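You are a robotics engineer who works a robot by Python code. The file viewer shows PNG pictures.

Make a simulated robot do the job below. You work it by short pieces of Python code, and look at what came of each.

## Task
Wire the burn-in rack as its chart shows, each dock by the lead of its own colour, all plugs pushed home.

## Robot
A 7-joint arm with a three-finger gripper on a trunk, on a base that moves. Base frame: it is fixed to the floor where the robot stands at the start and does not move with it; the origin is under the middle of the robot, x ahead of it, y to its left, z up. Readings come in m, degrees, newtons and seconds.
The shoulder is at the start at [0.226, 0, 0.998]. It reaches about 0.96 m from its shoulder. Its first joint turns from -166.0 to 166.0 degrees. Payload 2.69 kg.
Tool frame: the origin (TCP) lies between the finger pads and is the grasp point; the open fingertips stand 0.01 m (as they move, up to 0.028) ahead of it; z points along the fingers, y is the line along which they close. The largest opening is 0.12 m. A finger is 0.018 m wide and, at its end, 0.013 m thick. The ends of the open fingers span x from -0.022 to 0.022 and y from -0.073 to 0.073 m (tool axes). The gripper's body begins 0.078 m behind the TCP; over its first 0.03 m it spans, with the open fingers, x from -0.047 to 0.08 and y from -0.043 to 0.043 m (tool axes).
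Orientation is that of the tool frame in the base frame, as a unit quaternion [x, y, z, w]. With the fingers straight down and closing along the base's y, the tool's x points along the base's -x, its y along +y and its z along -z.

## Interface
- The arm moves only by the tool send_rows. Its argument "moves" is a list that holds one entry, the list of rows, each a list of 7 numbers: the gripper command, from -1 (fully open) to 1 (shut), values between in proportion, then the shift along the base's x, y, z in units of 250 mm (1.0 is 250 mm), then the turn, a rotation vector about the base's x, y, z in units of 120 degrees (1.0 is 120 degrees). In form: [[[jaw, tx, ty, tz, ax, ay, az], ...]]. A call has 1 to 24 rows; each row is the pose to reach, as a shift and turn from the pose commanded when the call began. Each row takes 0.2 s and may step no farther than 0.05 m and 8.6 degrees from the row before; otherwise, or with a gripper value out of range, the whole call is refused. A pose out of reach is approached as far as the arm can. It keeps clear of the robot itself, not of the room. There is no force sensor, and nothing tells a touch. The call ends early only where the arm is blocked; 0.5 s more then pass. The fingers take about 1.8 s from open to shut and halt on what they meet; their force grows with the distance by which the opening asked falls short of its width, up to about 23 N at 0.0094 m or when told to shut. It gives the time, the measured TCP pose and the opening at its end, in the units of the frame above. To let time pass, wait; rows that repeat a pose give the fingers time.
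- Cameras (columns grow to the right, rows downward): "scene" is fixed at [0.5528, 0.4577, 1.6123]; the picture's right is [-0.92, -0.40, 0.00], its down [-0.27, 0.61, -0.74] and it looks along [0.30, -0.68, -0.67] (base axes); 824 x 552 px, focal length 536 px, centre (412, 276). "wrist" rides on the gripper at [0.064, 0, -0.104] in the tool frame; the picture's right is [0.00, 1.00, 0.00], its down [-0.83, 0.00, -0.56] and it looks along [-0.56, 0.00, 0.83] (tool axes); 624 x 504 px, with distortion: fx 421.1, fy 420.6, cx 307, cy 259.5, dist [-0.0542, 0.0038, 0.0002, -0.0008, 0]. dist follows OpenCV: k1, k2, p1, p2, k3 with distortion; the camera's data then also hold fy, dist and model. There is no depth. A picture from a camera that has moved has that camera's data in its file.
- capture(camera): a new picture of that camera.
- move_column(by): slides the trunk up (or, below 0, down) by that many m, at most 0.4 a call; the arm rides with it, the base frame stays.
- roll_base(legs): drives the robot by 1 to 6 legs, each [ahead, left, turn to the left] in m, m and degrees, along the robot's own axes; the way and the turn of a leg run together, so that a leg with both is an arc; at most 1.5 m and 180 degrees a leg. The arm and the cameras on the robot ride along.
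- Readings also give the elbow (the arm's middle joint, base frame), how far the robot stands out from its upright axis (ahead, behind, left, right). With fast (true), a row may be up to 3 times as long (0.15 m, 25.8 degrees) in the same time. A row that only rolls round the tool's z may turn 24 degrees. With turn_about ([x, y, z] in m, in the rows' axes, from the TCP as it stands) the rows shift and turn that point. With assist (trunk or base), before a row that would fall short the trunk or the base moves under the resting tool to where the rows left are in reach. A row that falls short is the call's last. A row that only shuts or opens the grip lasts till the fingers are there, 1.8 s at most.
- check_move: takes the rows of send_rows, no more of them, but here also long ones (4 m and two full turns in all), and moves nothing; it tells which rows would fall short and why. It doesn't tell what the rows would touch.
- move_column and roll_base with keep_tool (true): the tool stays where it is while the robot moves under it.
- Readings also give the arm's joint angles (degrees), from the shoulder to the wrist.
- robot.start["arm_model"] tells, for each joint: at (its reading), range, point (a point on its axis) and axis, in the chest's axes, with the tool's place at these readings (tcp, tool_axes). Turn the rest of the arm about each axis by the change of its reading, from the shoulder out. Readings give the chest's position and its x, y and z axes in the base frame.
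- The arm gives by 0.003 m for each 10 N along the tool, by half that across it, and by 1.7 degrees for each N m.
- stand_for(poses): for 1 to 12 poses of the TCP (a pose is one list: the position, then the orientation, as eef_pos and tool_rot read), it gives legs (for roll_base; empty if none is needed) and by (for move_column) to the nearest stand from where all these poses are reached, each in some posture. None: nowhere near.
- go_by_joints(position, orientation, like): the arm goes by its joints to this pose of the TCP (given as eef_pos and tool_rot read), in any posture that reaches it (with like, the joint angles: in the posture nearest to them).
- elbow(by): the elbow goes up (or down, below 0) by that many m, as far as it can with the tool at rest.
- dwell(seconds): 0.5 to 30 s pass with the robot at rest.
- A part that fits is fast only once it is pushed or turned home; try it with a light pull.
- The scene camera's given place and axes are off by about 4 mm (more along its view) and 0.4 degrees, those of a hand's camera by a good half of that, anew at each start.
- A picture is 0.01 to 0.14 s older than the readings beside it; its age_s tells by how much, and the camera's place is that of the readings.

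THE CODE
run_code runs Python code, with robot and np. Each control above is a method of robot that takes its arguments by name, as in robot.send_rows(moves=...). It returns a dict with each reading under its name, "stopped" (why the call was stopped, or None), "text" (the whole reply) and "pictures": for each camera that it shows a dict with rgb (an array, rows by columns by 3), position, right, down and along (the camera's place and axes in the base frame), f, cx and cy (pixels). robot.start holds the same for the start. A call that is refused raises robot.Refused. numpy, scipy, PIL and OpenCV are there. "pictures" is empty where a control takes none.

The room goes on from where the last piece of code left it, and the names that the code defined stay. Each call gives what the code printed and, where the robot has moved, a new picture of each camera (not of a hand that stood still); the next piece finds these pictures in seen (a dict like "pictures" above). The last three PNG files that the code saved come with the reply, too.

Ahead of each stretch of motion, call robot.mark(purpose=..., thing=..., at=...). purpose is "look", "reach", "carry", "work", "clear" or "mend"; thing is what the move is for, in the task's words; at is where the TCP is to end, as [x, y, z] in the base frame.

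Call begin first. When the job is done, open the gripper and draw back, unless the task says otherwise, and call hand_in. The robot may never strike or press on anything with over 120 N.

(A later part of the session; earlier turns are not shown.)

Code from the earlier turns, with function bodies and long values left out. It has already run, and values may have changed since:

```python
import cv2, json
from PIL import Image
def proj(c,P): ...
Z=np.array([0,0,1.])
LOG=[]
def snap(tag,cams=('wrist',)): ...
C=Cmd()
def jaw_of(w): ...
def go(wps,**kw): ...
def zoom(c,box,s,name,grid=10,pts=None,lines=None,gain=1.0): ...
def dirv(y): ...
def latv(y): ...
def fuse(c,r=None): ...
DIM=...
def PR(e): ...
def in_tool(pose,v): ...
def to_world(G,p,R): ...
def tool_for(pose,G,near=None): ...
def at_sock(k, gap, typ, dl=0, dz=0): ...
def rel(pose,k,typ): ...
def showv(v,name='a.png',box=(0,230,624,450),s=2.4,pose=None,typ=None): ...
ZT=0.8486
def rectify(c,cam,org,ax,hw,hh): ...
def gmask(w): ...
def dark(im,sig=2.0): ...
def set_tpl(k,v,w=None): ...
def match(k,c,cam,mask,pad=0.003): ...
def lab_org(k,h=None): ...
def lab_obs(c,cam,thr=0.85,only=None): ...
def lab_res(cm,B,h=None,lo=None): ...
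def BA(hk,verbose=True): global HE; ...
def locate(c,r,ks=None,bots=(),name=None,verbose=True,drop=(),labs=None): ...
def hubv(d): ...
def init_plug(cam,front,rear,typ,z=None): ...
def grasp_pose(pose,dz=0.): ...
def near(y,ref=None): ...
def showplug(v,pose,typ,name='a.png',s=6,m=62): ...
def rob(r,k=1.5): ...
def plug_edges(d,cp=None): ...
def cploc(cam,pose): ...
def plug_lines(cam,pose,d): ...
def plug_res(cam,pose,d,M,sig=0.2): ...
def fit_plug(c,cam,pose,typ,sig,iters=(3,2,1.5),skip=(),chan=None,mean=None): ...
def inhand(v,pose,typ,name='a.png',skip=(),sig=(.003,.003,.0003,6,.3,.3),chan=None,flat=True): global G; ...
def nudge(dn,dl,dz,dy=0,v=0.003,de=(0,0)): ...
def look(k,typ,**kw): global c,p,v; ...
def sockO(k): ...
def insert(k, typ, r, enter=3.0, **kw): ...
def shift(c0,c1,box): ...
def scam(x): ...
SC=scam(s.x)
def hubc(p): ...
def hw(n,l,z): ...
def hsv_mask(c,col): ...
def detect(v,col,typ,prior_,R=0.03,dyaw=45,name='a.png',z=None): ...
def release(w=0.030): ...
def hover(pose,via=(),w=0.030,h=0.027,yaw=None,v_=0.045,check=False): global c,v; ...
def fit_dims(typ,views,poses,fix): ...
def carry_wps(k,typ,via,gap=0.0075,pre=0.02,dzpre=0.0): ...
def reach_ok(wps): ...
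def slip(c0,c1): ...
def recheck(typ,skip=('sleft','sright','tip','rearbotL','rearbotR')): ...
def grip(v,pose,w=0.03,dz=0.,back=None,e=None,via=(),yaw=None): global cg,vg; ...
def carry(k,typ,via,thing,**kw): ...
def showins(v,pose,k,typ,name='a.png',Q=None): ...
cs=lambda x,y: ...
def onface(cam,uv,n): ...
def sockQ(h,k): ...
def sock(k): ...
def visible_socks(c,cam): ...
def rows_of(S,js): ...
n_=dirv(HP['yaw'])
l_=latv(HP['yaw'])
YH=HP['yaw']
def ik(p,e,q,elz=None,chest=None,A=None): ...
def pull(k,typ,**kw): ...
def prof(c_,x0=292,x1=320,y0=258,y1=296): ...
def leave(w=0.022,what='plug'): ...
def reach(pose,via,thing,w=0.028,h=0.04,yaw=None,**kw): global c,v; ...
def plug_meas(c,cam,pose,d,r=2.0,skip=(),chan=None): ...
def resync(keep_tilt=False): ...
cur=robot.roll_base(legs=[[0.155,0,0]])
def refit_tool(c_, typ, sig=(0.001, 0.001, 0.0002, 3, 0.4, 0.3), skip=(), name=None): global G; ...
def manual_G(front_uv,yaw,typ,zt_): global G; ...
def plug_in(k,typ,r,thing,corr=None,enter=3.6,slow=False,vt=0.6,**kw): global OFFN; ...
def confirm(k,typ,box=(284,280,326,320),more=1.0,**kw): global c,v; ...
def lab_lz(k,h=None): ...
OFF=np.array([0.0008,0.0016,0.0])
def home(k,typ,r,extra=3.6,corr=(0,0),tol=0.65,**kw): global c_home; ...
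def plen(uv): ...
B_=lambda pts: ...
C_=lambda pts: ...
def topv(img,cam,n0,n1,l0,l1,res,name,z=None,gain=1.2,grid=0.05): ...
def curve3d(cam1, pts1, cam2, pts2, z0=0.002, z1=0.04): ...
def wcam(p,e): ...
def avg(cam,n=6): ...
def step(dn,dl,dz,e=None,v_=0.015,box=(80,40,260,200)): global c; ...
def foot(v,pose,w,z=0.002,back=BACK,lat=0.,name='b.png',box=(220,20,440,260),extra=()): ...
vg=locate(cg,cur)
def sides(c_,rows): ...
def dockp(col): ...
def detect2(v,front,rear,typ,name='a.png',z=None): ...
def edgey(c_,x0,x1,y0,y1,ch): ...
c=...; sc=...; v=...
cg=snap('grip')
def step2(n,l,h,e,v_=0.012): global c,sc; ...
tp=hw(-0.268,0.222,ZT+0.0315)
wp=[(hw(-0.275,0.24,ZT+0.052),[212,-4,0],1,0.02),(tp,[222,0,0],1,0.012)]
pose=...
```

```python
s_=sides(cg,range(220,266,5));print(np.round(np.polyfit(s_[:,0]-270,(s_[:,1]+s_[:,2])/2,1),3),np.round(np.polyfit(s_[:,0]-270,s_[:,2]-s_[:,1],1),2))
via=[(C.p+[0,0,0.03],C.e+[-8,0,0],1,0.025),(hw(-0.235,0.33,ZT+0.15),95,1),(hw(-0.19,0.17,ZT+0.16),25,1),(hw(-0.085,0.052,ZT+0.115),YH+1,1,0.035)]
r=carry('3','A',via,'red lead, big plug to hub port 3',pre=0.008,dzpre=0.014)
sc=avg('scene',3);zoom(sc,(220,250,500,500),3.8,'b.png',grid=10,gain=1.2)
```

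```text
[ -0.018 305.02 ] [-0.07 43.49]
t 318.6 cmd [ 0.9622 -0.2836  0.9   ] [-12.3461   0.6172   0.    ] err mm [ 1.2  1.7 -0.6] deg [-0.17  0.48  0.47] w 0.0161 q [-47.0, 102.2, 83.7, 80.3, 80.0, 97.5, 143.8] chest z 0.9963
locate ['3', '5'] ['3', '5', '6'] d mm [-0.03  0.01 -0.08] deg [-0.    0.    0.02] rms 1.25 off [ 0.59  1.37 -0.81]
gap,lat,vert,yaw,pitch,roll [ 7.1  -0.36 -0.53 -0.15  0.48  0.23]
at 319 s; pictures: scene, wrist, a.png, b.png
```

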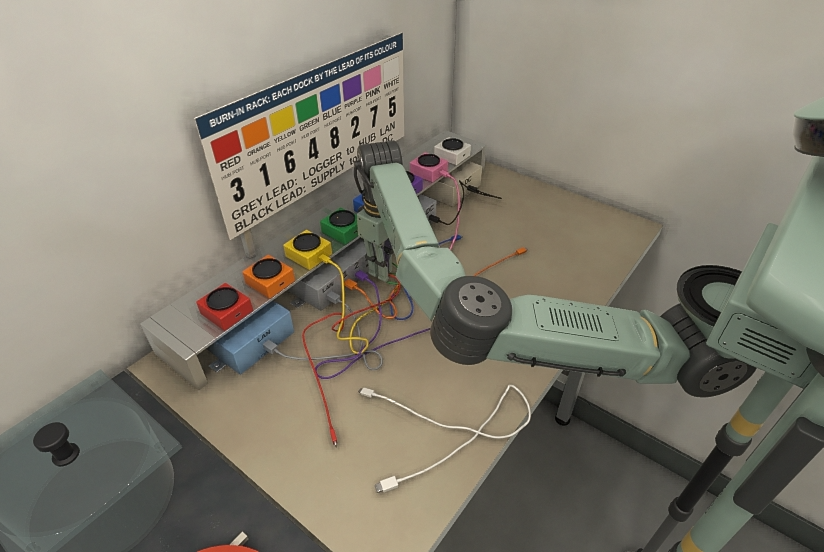

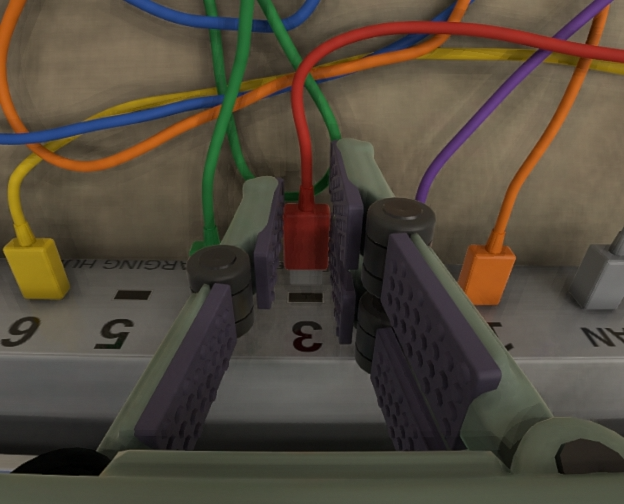

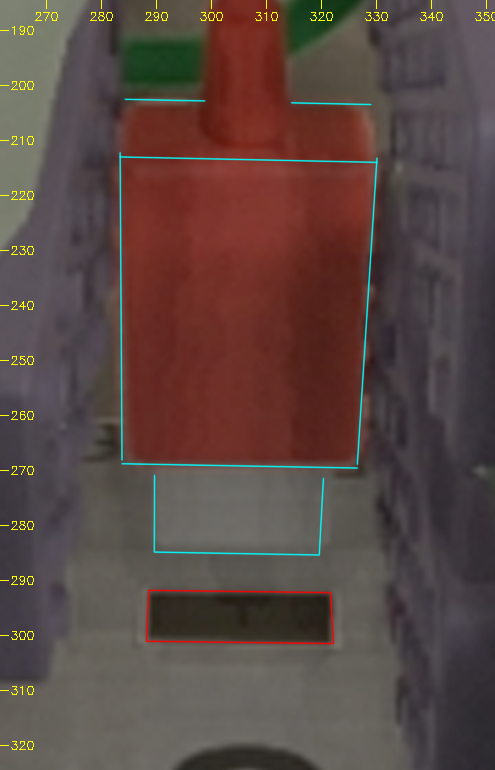

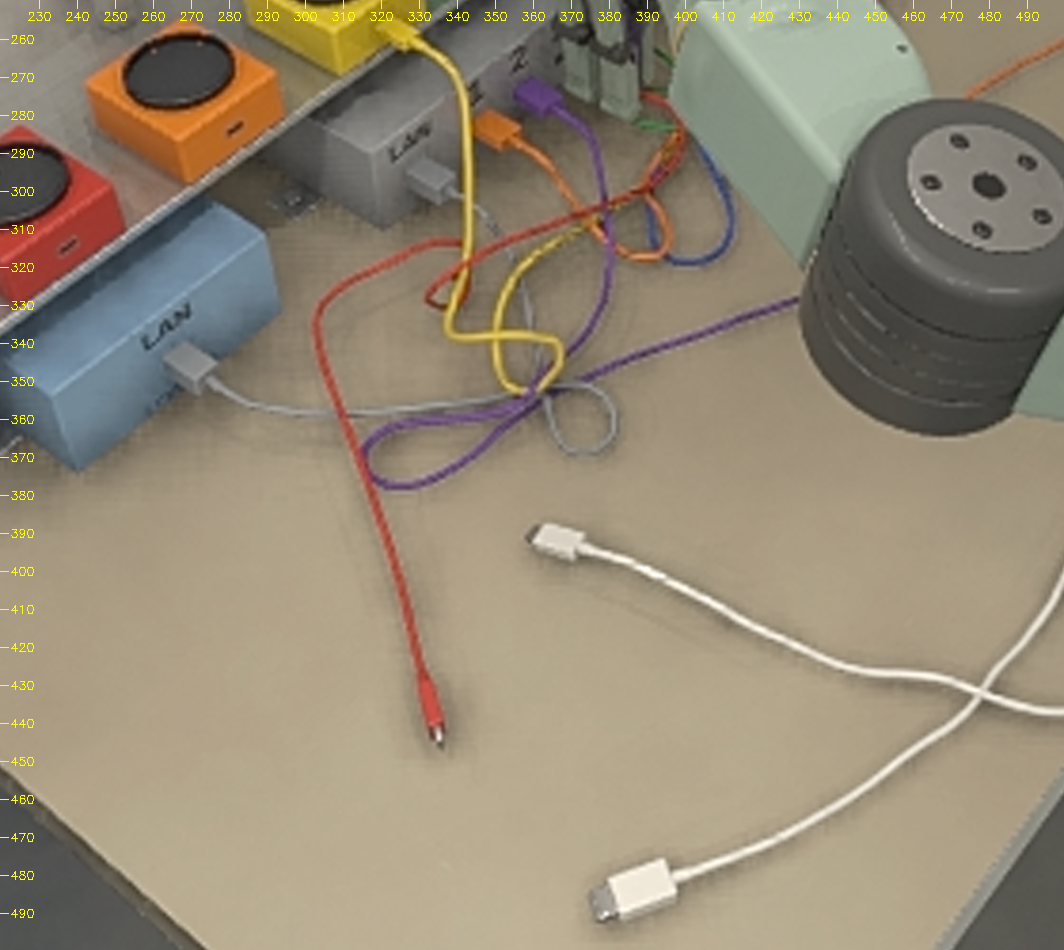

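```python
s_=sides(c,range(220,266,5));print(np.round(np.polyfit(s_[:,0]-270,(s_[:,1]+s_[:,2])/2,1),3))
r=plug_in('3','A',r,'red lead, big plug into hub port 3',corr=(-0.05,r[2]-0.25),enter=3.3,vt=0.3)
```

```text
[ -0.009 305.595]
t 319.9 cmd [ 0.9731 -0.2862  0.9008] [-12.2398   0.6172   0.    ] err mm [-0.4  1.7  0. ] deg [-0.28  0.14  0.43] w 0.0161 q [-45.2, 102.3, 84.1, 77.0, 80.0, 98.1, 145.3] chest z 0.9963
locate ['5'] ['1', '3', '5', '6'] d mm [-0.62  0.36 -0.98] deg [ 0.02 -0.01  0.07] rms 0.63 off [-1.23  1.28 -0.49]
gap,lat,vert,yaw,pitch,roll [-2.13 -0.38  0.38 -0.1   0.14  0.21]
t 320.9 cmd [ 0.9814 -0.288   0.9008] [-12.2398   0.6172   0.    ] err mm [-1.7  2.1 -0.7] deg [-0.39 -0.21  0.51] w 0.0161 q [-44.0, 102.2, 84.5, 74.8, 80.2, 98.3, 146.5] chest z 0.9964
locate ['5'] ['1', '3', '5', '6'] d mm [-0.54  0.79  0.22] deg [-0.09 -0.03  0.03] rms 0.91 off [-3.42  1.48 -0.48]
gap,lat,vert,yaw,pitch,roll [-8.35 -0.05  0.2  -0.26 -0.17  0.18]
press 23 N; shoulder gap 0.1
t 321.7 cmd [ 0.9772 -0.2869  0.9008] [-12.2398   0.6172   0.    ] err mm [ 2.2  1.  -1. ] deg [-0.17  0.48  0.47] w 0.0161 q [-44.5, 102.2, 84.3, 75.8, 80.4, 97.8, 146.0] chest z 0.9963
locate ['5'] ['1', '3', '5'] d mm [-0.28  0.59 -0.25] deg [ 0.   -0.01 -0.08] rms 0.74 off [ 1.04  1.4  -0.86]
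gap,lat,vert,yaw,pitch,roll [-8.7  -0.04  0.2  -0.14  0.49  0.24]
pull 7 N; shoulder gap -0.25
at 322 s; pictures: scene, wrist, a.png
```

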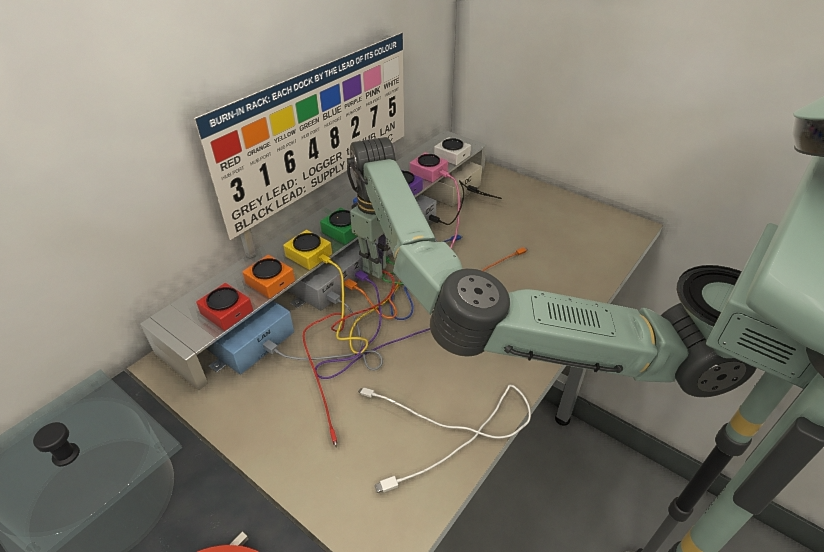

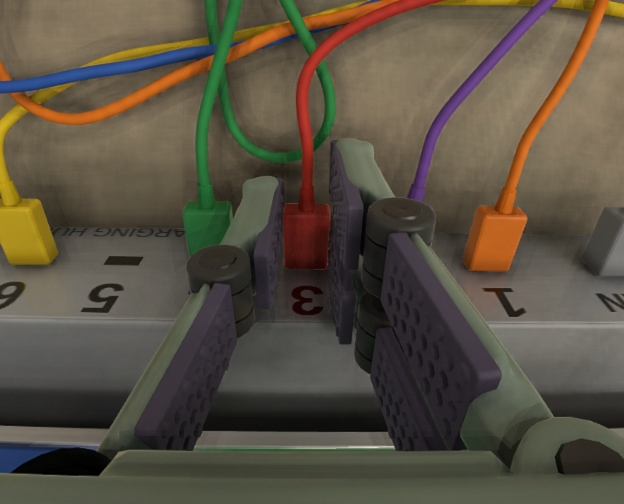

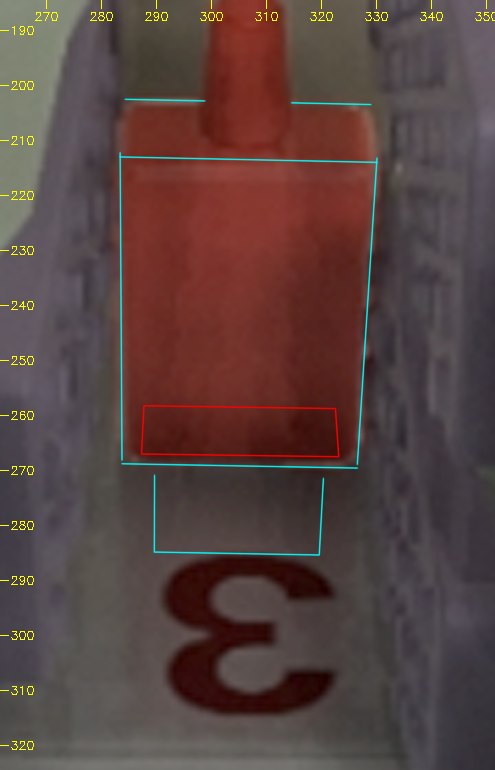

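```python
pose=init_plug(SC,(459.5,237.3),(452,240),'C');print(pose,hubc(pose))
w0=leave(0.021,'red lead, big plug');j=jaw_of(0.024)
pose[3]=243
reach(pose,[w0,(hw(-0.06,0.045,ZT+0.13),-5,j),(hw(-0.13,-0.03,ZT+0.16),100,j),(hw(-0.10,-0.13,ZT+0.15),225,j)],'blue lead, small plug',w=0.024,h=0.085,yaw=243)
c=avg('wrist',3);v=locate(c,cur);zoom(c,(60,0,624,400),2,'b.png',grid=50,gain=1.3)
```

```text
[   0.8667   -0.4806    0.8521 -126.3482    0.        0.    ] [-0.0877 -0.1651 -0.022 ]
t 327.7 cmd [ 0.8769 -0.4606  0.9622] [243.   0.   0.] err mm [ 1.4 -0.3 -0.4] deg [-0.23  0.43  0.27] w 0.0242 q [-30.3, 112.6, 85.8, 81.7, 67.9, 96.5, -130.5] chest z 0.998
locate [] ['8', 'DC'] d mm [0.52 0.71 0.11] deg [-0.   -0.    0.01] rms 0.28 off [ 1.4   1.31 -0.61]
locate [] ['8', 'DC'] d mm [ 0.55  0.56 -0.13] deg [-0.   -0.    0.02] rms 0.54 off [ 1.46  1.17 -0.85]
at 328 s; pictures: scene, wrist, b.png
```

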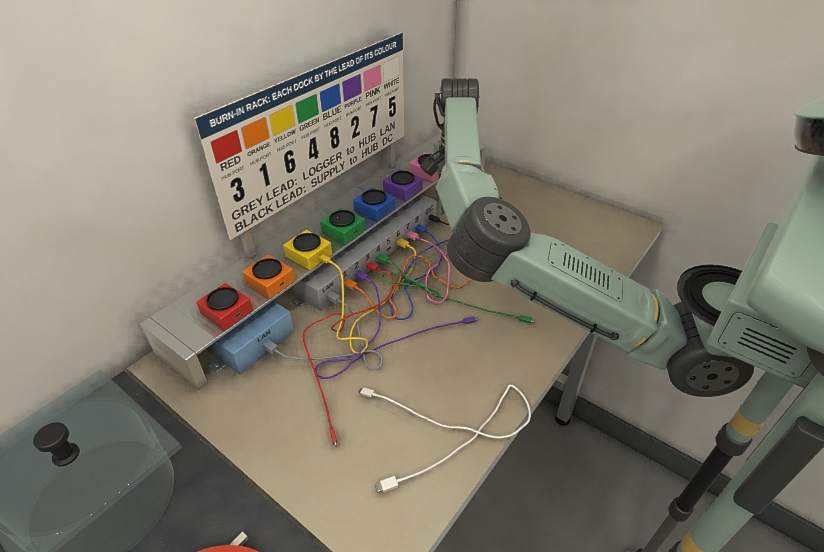

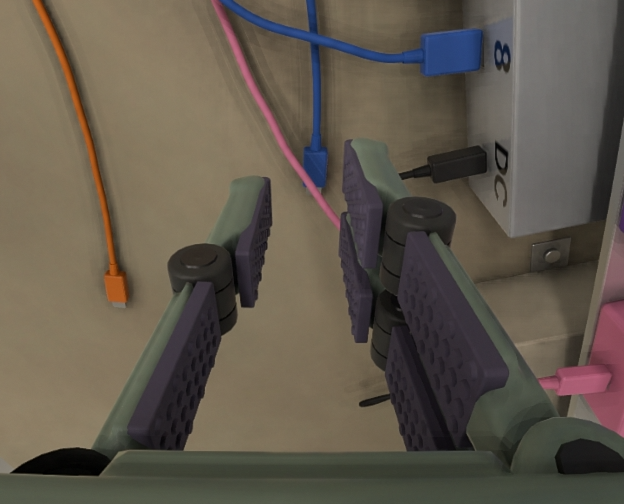

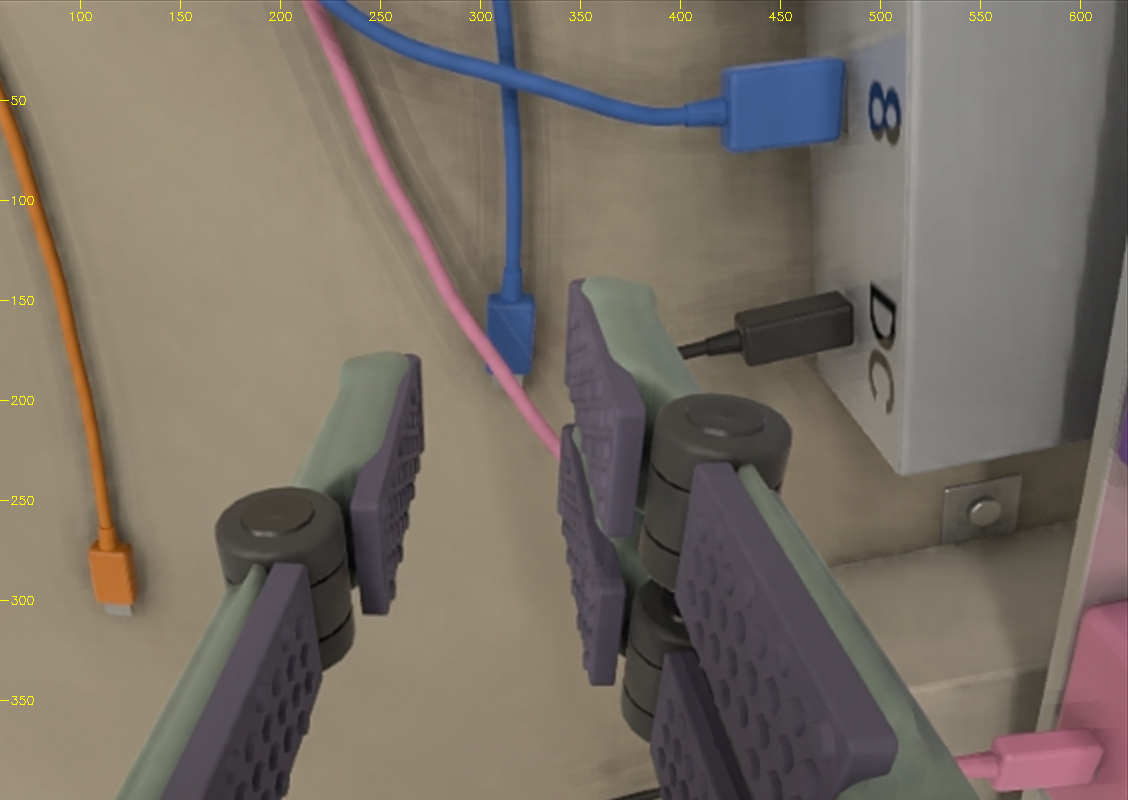

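```python
c=avg('wrist',8);v=locate(c,cur)
def seat(v,k,typ,name,s=8):
    s_=at_sock(k,-DIM[typ]['sl'],typ);d=DIM[typ];o=s_[:3]
    P=lambda a,b,z:o+a*n_+b*l_+z*Z
    top=np.array([P(0,-d['W']/2,d['H']/2),P(0,d['W']/2,d['H']/2),P(-d['L'],d['W']/2,d['H']/2),P(-d['L'],-d['W']/2,d['H']/2),P(0,-d['W']/2,d['H']/2)])
    u=proj(v['cam'],top);m=u.mean(0)
    zoom(v['c'],(m[0]-55,m[1]-45,m[0]+55,m[1]+45),s,name,grid=10,lines=[u],gain=1.4)
seat(v,'8','A','a.png');zoom(c,(440,20,510,90),12,'b.png',grid=10,gain=1.5);
```

```text
locate [] ['8', 'DC'] d mm [0.53 0.68 0.06] deg [-0.   -0.    0.02] rms 0.33 off [ 1.42  1.29 -0.66]
at 328 s; pictures: a.png, b.png
```

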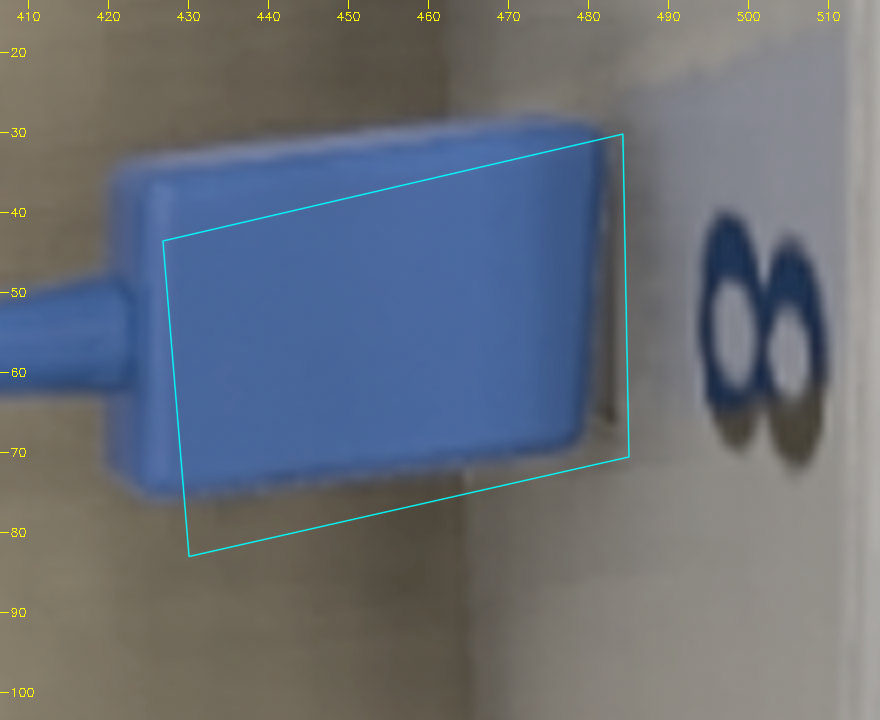

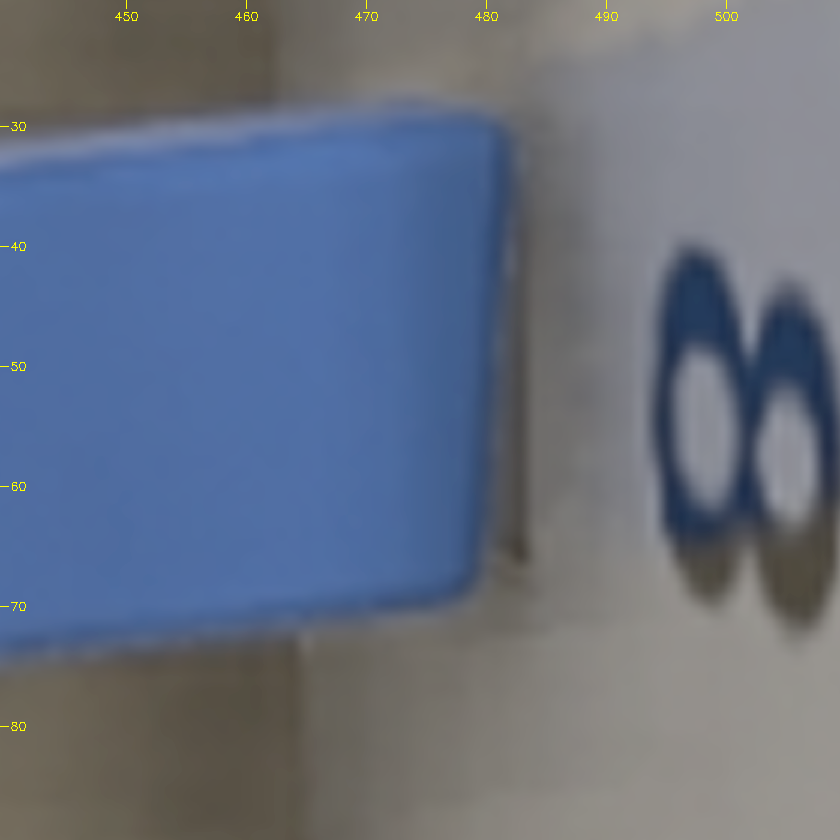

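```python
def seats(v,items,name,s=6,hw_=45,hh=55):
    tiles=[]
    for k,typ in items:
        s_=at_sock(k,-DIM[typ]['sl'],typ);d=DIM[typ];o=s_[:3]
        P=lambda a,b,z:o+a*n_+b*l_+z*Z
        top=np.array([P(0,-d['W']/2,d['H']/2),P(0,d['W']/2,d['H']/2),P(-d['L'],d['W']/2,d['H']/2),P(-d['L'],-d['W']/2,d['H']/2),P(0,-d['W']/2,d['H']/2)])
        u=proj(v['cam'],top);m=np.round(u[:4].mean(0))
        im=zoom(v['c'],(m[0]-hw_,m[1]-hh,m[0]+hw_,m[1]+hh),s,None,grid=0,lines=[u],gain=1.5);cv2.putText(im,k,(10,30),0,1,(255,255,0),2);tiles.append(im)
    Image.fromarray(np.hstack(tiles)).save(name)
for i,p_ in list(enumerate(LOG))[-75:]:
    if p_['cam']=='wrist' and p_['tag']=='so': print(i,np.round(hubc(np.array(p_['eef_pos'])),3))
print(DIM.keys())
```

```text
131 [-0.043  0.017  0.024]
132 [-0.031  0.017  0.027]
133 [-0.026  0.017  0.024]
134 [-0.026  0.018  0.024]
139 [-0.04   0.119  0.024]
141 [-0.032  0.12   0.025]
142 [-0.026  0.118  0.025]
143 [-0.026  0.118  0.025]
147 [-0.007  0.149  0.097]
149 [-0.002  0.151  0.099]
150 [0.002 0.151 0.098]
152 [0.003 0.15  0.098]
153 [0.006 0.149 0.099]
154 [0.006 0.149 0.098]
157 [-0.04   0.084  0.024]
159 [-0.031  0.086  0.025]
160 [-0.024  0.084  0.025]
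161 [-0.024  0.084  0.025]
162 [-0.024  0.084  0.025]
187 [-0.04   0.051  0.025]
189 [-0.031  0.05   0.027]
190 [-0.024  0.051  0.026]
191 [-0.024  0.051  0.026]
dict_keys(['R', 'A', 'C', 'D'])
at 328 s; pictures: none, as the robot has not moved
```

```python
va=locate(LOG[191],None,drop=[('3',i) for i in range(4)]);seats(va,[('6','A'),('4','A'),('1','A')],'a.png',s=4)
vb=locate(LOG[134],None);seats(vb,[('7','A'),('6','A')],'b.png',s=4)
seats(v,[('DC','D'),('pink','C')],'c.png',s=5,hw_=55,hh=45)
```

```text
locate ['5'] ['1', '3', '5'] d mm [-0.74  0.34 -0.55] deg [ 0.  -0.  -0.1] rms 0.76 off [ 57.57 193.85 -62.23]
locate ['1', '2'] ['1', '2', '4', '6'] d mm [-0.36  0.26  0.46] deg [-0.01  0.01  0.09] rms 0.69 off [ 56.7  160.06 -62.74]
at 328 s; pictures: a.png, b.png, c.png
```

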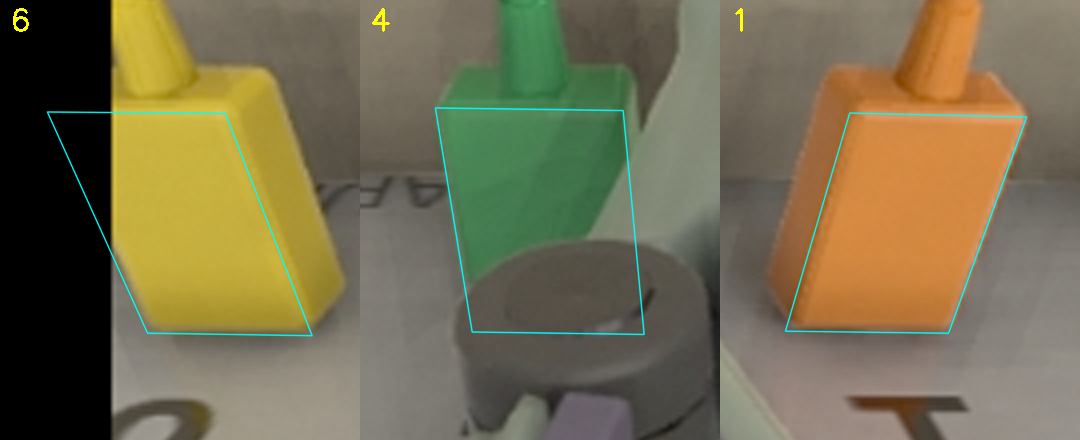

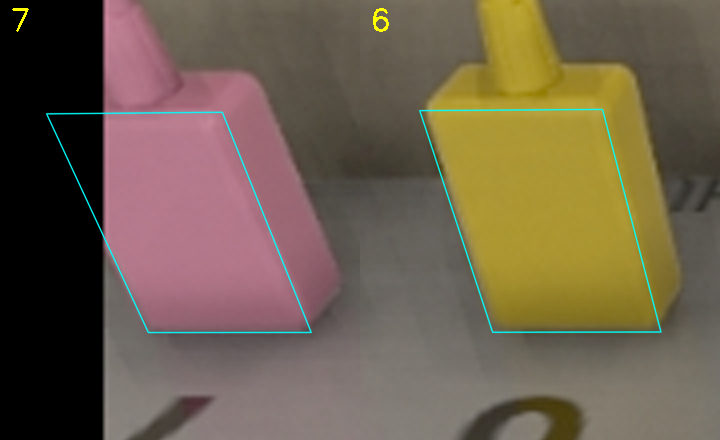

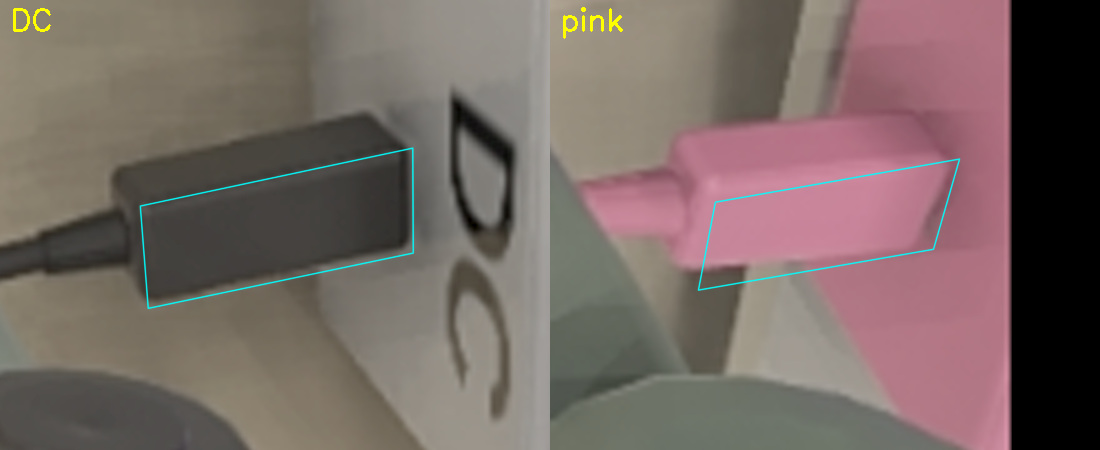

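```python
pose=detect2(v,(314.5,186.5),(315.3,150),'C',name='a.png')
sp=[p_ for p_ in LOG if p_['cam']=='scene' and abs(hubc(np.array(p_['eef_pos']))[0]+0.04)<0.01][-1]
pk=hsv_mask(seen['scene'],'pink')
vH=locate(LOG[136],None,verbose=False) if LOG[136]['cam']=='wrist' else None
for i in range(134,139): print(i,LOG[i]['tag'],LOG[i]['cam'],np.round(hubc(np.array(LOG[i]['eef_pos'])),3))
vH=locate([p_ for p_ in LOG[134:139] if p_['tag']=='hover'][0],None,verbose=False)
Pc=curve3d(v['cam'],[(218,5),(232,45),(250,90),(270,125),(290,155),(312,187),(335,220)],vH['cam'],[(520,90),(528,120),(545,152),(560,178),(580,212),(600,238),(622,260)],0.005,0.07)
Bc=curve3d(v['cam'],[(240,13),(275,30),(312,38),(350,50),(390,58)],vH['cam'],[(505,90),(520,120),(545,147),(575,162),(600,168),(623,170)],0.005,0.05)
foot(v,pose,0.019,extra=[Pc,Bc],box=(220,0,440,240))
```

```text
fit 1.95 [   0.8687   -0.4889    0.852  -119.5687   -0.0654   -0.0883] hub [-0.0838 -0.1727]
134 so wrist [-0.026  0.018  0.024]
135 hover wrist [-0.195 -0.004  0.074]
136 x scene [-0.195 -0.004  0.074]
137 pre wrist [-0.196 -0.012  0.004]
138 grip wrist [-0.193 -0.009  0.003]
(218, 5) n,l [-0.1025 -0.0789] h 0.0185 res 0.32
(232, 45) n,l [-0.101  -0.0943] h 0.0225 res 0.32
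(250, 90) n,l [-0.0984 -0.1127] h 0.027 res 0.36
(270, 125) n,l [-0.094  -0.1289] h 0.0285 res 0.02
(290, 155) n,l [-0.0892 -0.1453] h 0.026 res 1.49
(312, 187) n,l [-0.0845 -0.1721] h 0.007 res 10.84
(335, 220) n,l [-0.0765 -0.196 ] h 0.005 res 31.46
(240, 13) n,l [-0.0949 -0.0839] h 0.017 res 7.49
(275, 30) n,l [-0.0834 -0.0943] h 0.0065 res 0.29
(312, 38) n,l [-0.0681 -0.1008] h 0.0105 res 8.1
(350, 50) n,l [-0.0523 -0.1103] h 0.005 res 33.48
(390, 58) n,l [-0.0349 -0.1178] h 0.005 res 69.98
at 328 s; pictures: a.png, b.png
```

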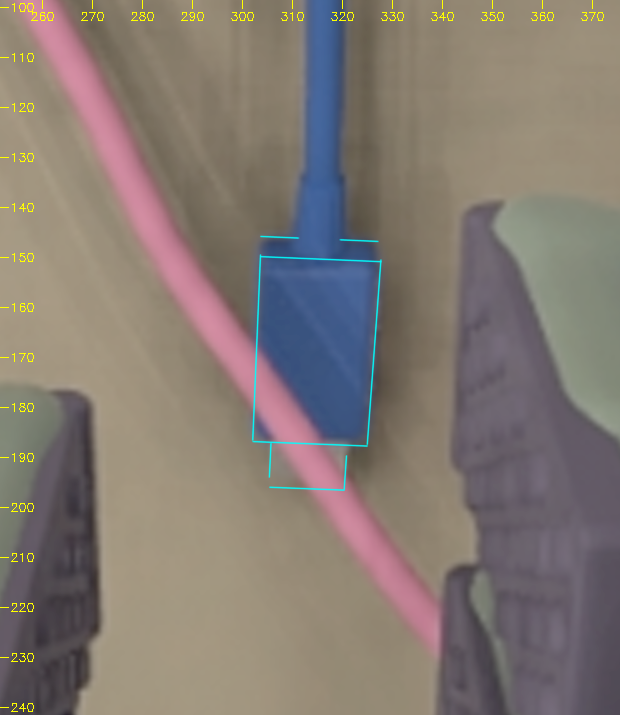

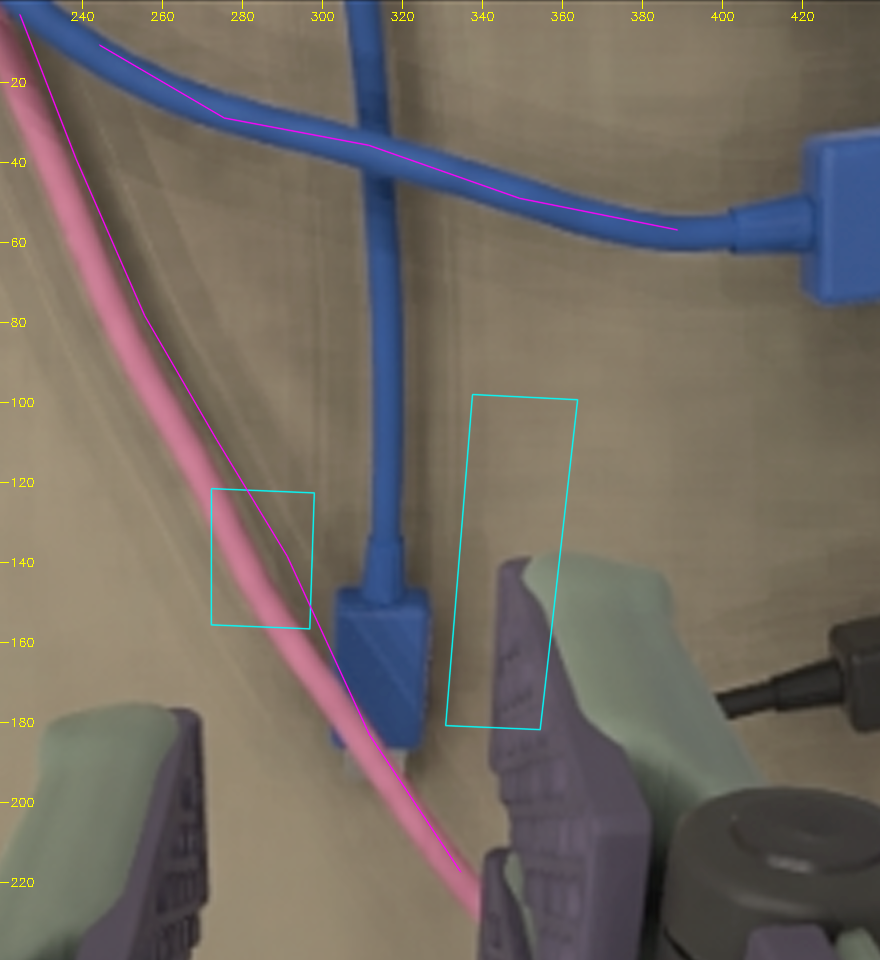

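```python
off=0.5*(v['p']-C.p)+0.5*OFF;y=near(pose[3]);ax=dirv(y);la=latv(y)
p=grasp_pose(pose,-0.0008)-off;o_=0.011*la-0.010*ax
wp=[(p+o_+[0,0,0.05],y,jaw_of(0.017),0.025),(p+o_+[0,0,0.0135],y,jaw_of(0.017),0.012),(p+[0,0,0.011],y,jaw_of(0.021),0.006),(p,y,jaw_of(0.021),0.006)]
go(wp);c=snap('pre');v=locate(c,cur);zoom(c,(200,80,440,330),3.5,'b.png',grid=20,gain=1.4);
pose=detect(v,'blue','C',pose,R=0.006,dyaw=10,name='a.png');print(in_tool(pose,v)[0]*1e3)
```

```text
t 330.2 cmd [ 0.8794 -0.4691  0.8767] [240.4313   0.       0.    ] err mm [1.9 1.8 4.1] deg [0.08 0.54 0.48] w 0.0208 q [-30.2, 107.0, 90.8, 86.2, 73.0, 89.6, -130.5] chest z 0.9979
locate [] ['DC'] d mm [0.73 0.08 0.12] deg [-0. -0.  0.] rms 0.04 off [1.4  1.93 4.34]
detect blue C score 1.02 [   0.8694   -0.4881    0.8521 -118.5459    0.0929    0.0006] fit 1.62 hub [-0.0833 -0.1717]
[-23.3484  -0.361   29.1747]
at 330 s; pictures: scene, wrist, b.png, a.png
```

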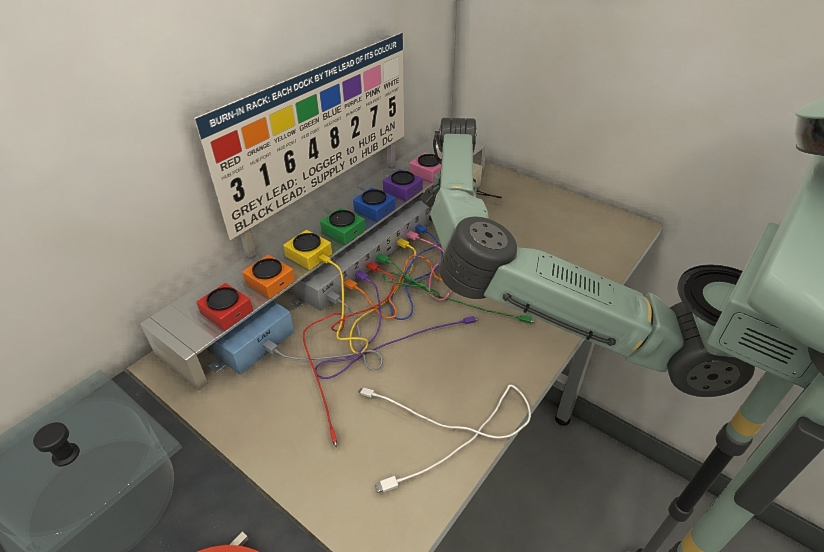

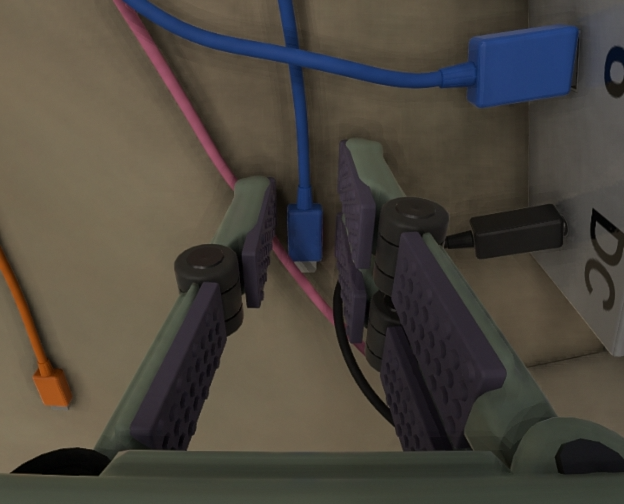

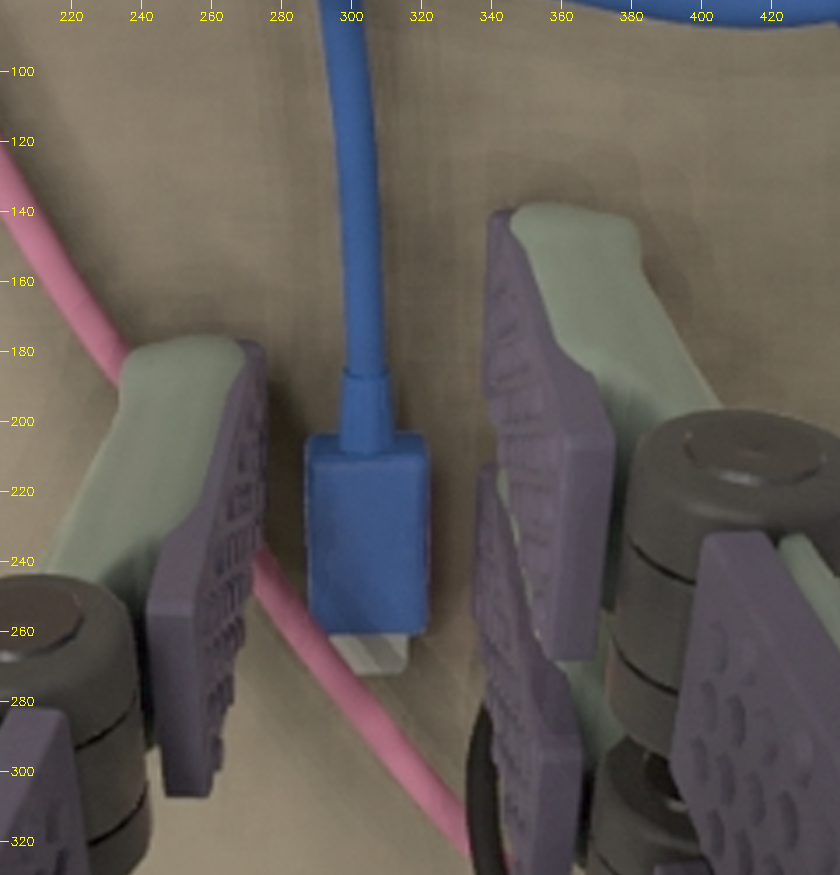

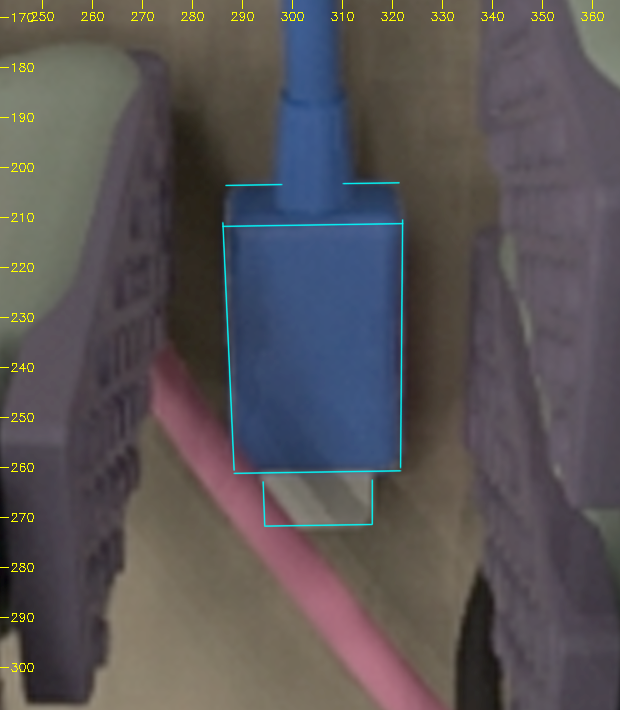

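```python
robot.mark(purpose='mend',thing='pink lead under the thumb',at=[float(x) for x in C.p])
p=C.p.copy()
go([(p+[0,0,0.0065],y,jaw_of(0.021),0.006),(p+[0,0,0.0075]-0.024*ax+0.005*la,y,jaw_of(0.021),0.008)])
c=snap('pre');v=locate(c,cur)
```

```text
t 331.8 cmd [ 0.8955 -0.4507  0.8842] [240.4313   0.       0.    ] err mm [-0.2  0.8 -0.5] deg [-0.02  0.49  0.38] w 0.0213 q [-31.6, 107.1, 90.8, 84.5, 72.8, 90.2, -127.4] chest z 0.9976
locate [] ['7', '8', 'DC'] d mm [0.61 0.3  0.45] deg [ 0.01 -0.   -0.01] rms 0.7 off [ 0.36  0.77 -0.07]
at 332 s; pictures: scene, wrist
```

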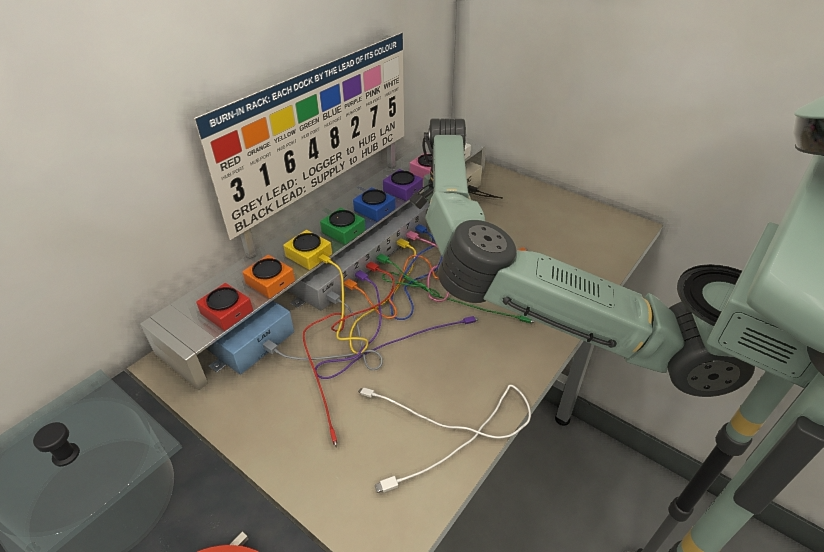

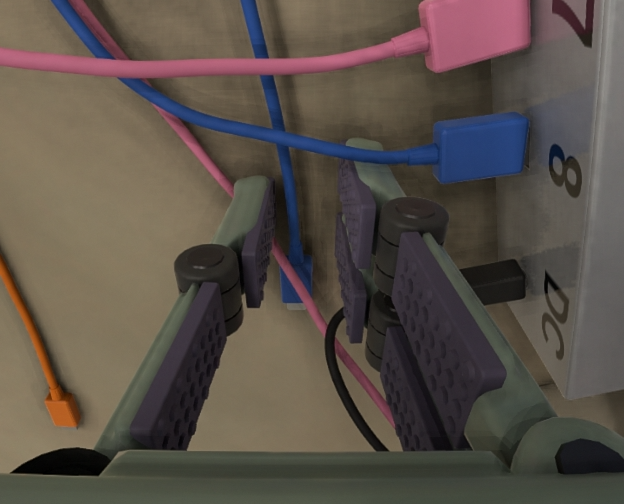

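```python
from PIL import Image
w_=avg('wrist',6); s_=avg('scene',6)
print(type(w_), w_.keys() if hasattr(w_,'keys') else None)
```

```text
<class 'dict'> dict_keys(['position', 'right', 'down', 'along', 'f', 'cx', 'cy', 'fy', 'dist', 'model', 'age_s', 'rgb', 'tag', 'cam', 'eef_pos', 'tool_rot', 'gripper_width', 'joint angles'])
at 332 s; pictures: none, as the robot has not moved
```

```python
zoom(w_,(0,0,624,504),2,'a.png',grid=50,gain=1.2)
zoom(w_,(200,120,420,380),4,'b.png',grid=20,gain=1.3)
zoom(s_,(280,120,620,400),3,'c.png',grid=20,gain=1.2)
```

```text
at 332 s; pictures: a.png, b.png, c.png
```

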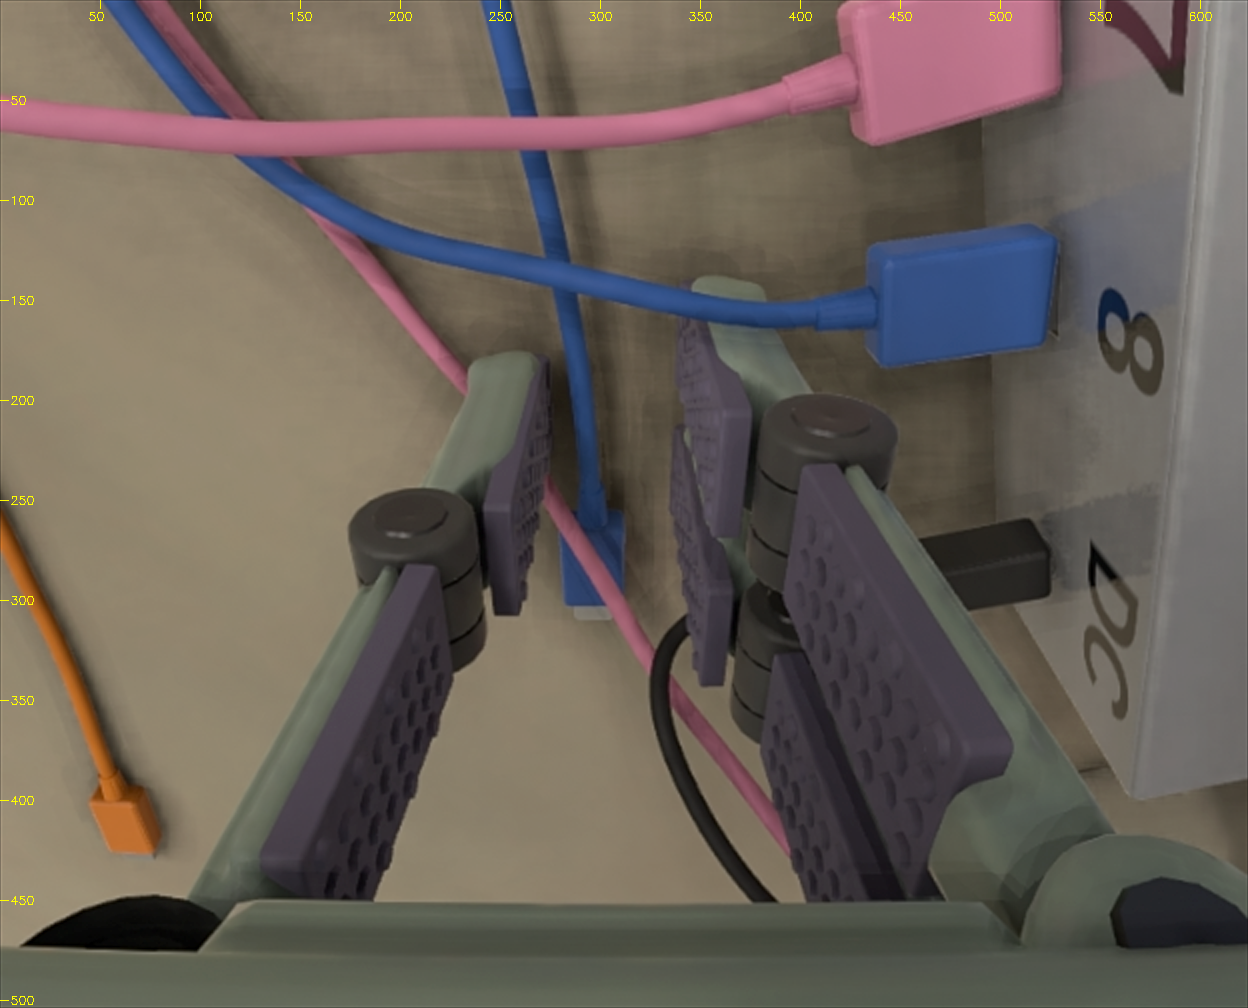

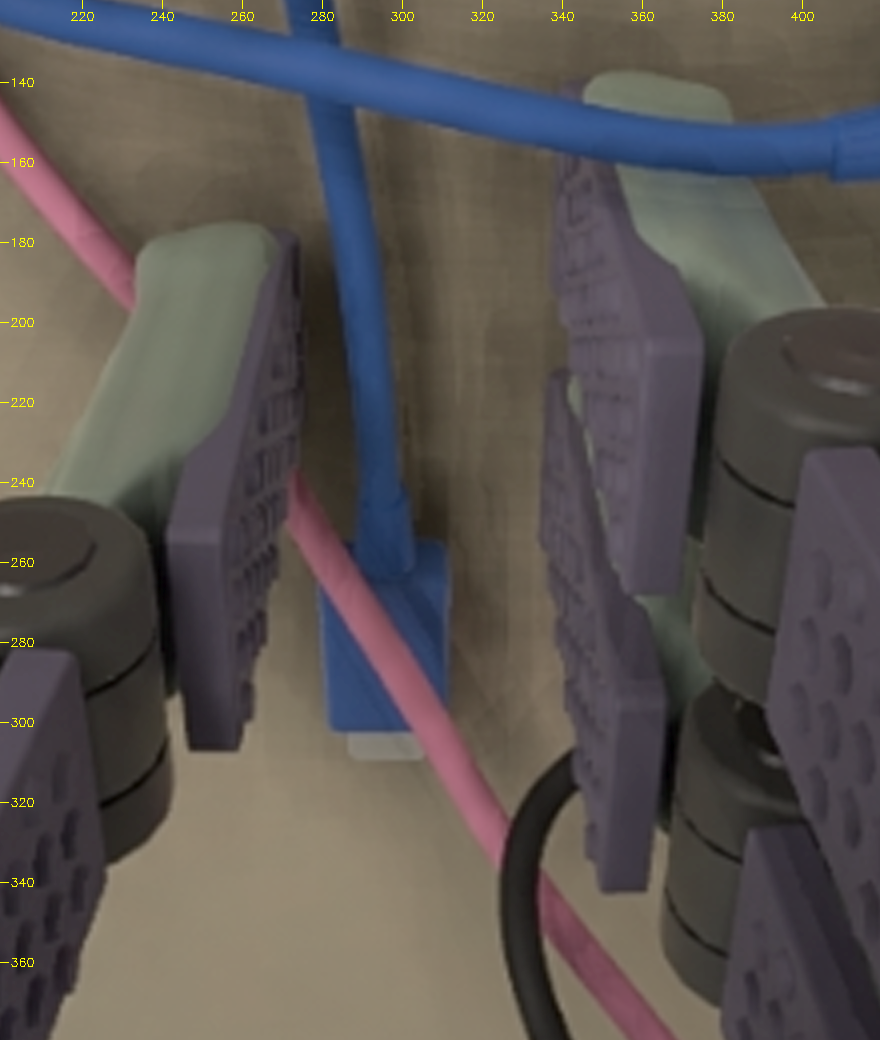

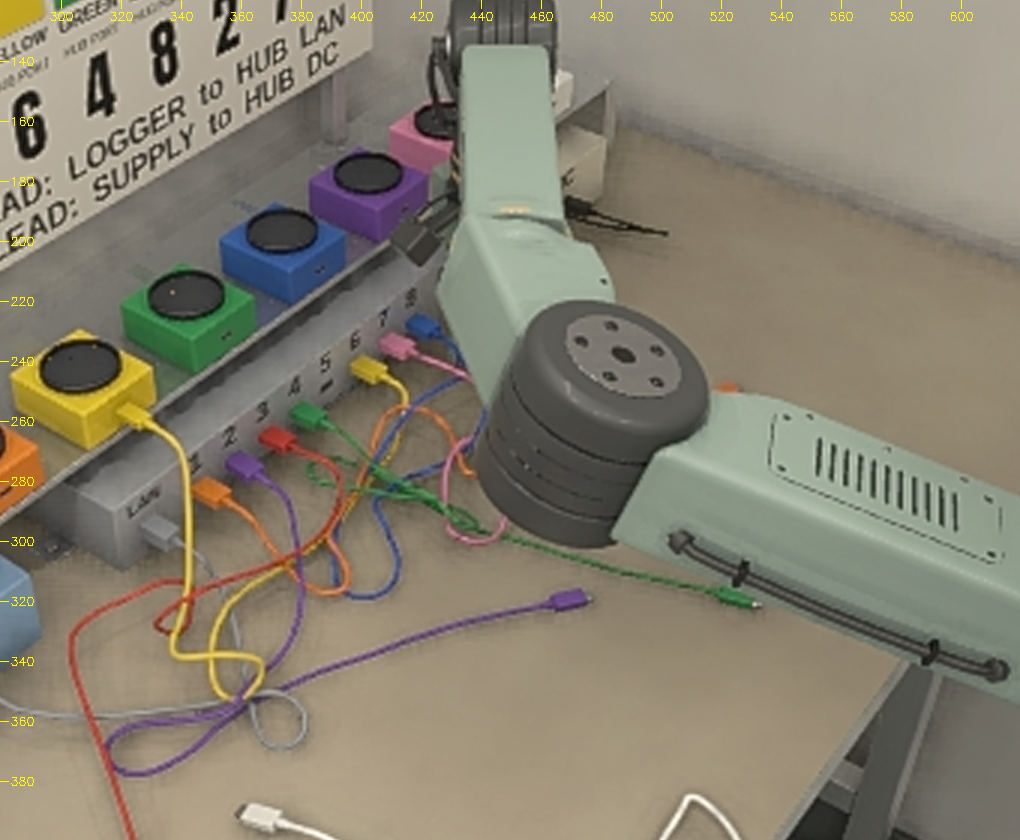

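```python
pB=p.copy();poseB=pose.copy();axB=ax.copy();laB=la.copy();yB=y
print(hubc(C.p),hubc(pB),laB@n_,axB@l_)
tgt=pB-0.008*axB+0.007*laB+0.046*Z
robot.mark(purpose='mend',thing='blue lead small plug',at=[float(x) for x in tgt])
go([(C.p+0.004*axB+0.024*Z,C.e.copy(),C.jaw,0.02),(tgt,C.e.copy(),jaw_of(0.012),0.02)])
c=snap('hover');v=locate(c,cur)
foot(v,poseB,0.012,z=0.012,lat=0.008,box=(180,0,440,300))
zoom(c,(0,0,624,504),2,'a.png',grid=50,gain=1.2)
```

```text
[-0.0667 -0.1292  0.0102] [-0.0781 -0.1509  0.0027] 0.961518582221012 -0.9615185822210119
t 333.0 cmd [ 0.8894 -0.4656  0.9227] [240.4313   0.       0.    ] err mm [-0.6  2.6 -0.9] deg [0.08 0.39 0.44] w 0.0119 q [-29.5, 108.9, 87.9, 82.1, 71.4, 94.0, -128.2] chest z 1.0002
locate [] ['8', 'DC'] d mm [ 0.82  0.21 -0.53] deg [0.   0.   0.01] rms 0.17 off [-0.2   1.72 -1.1 ]
at 333 s; pictures: scene, wrist, b.png, a.png
```

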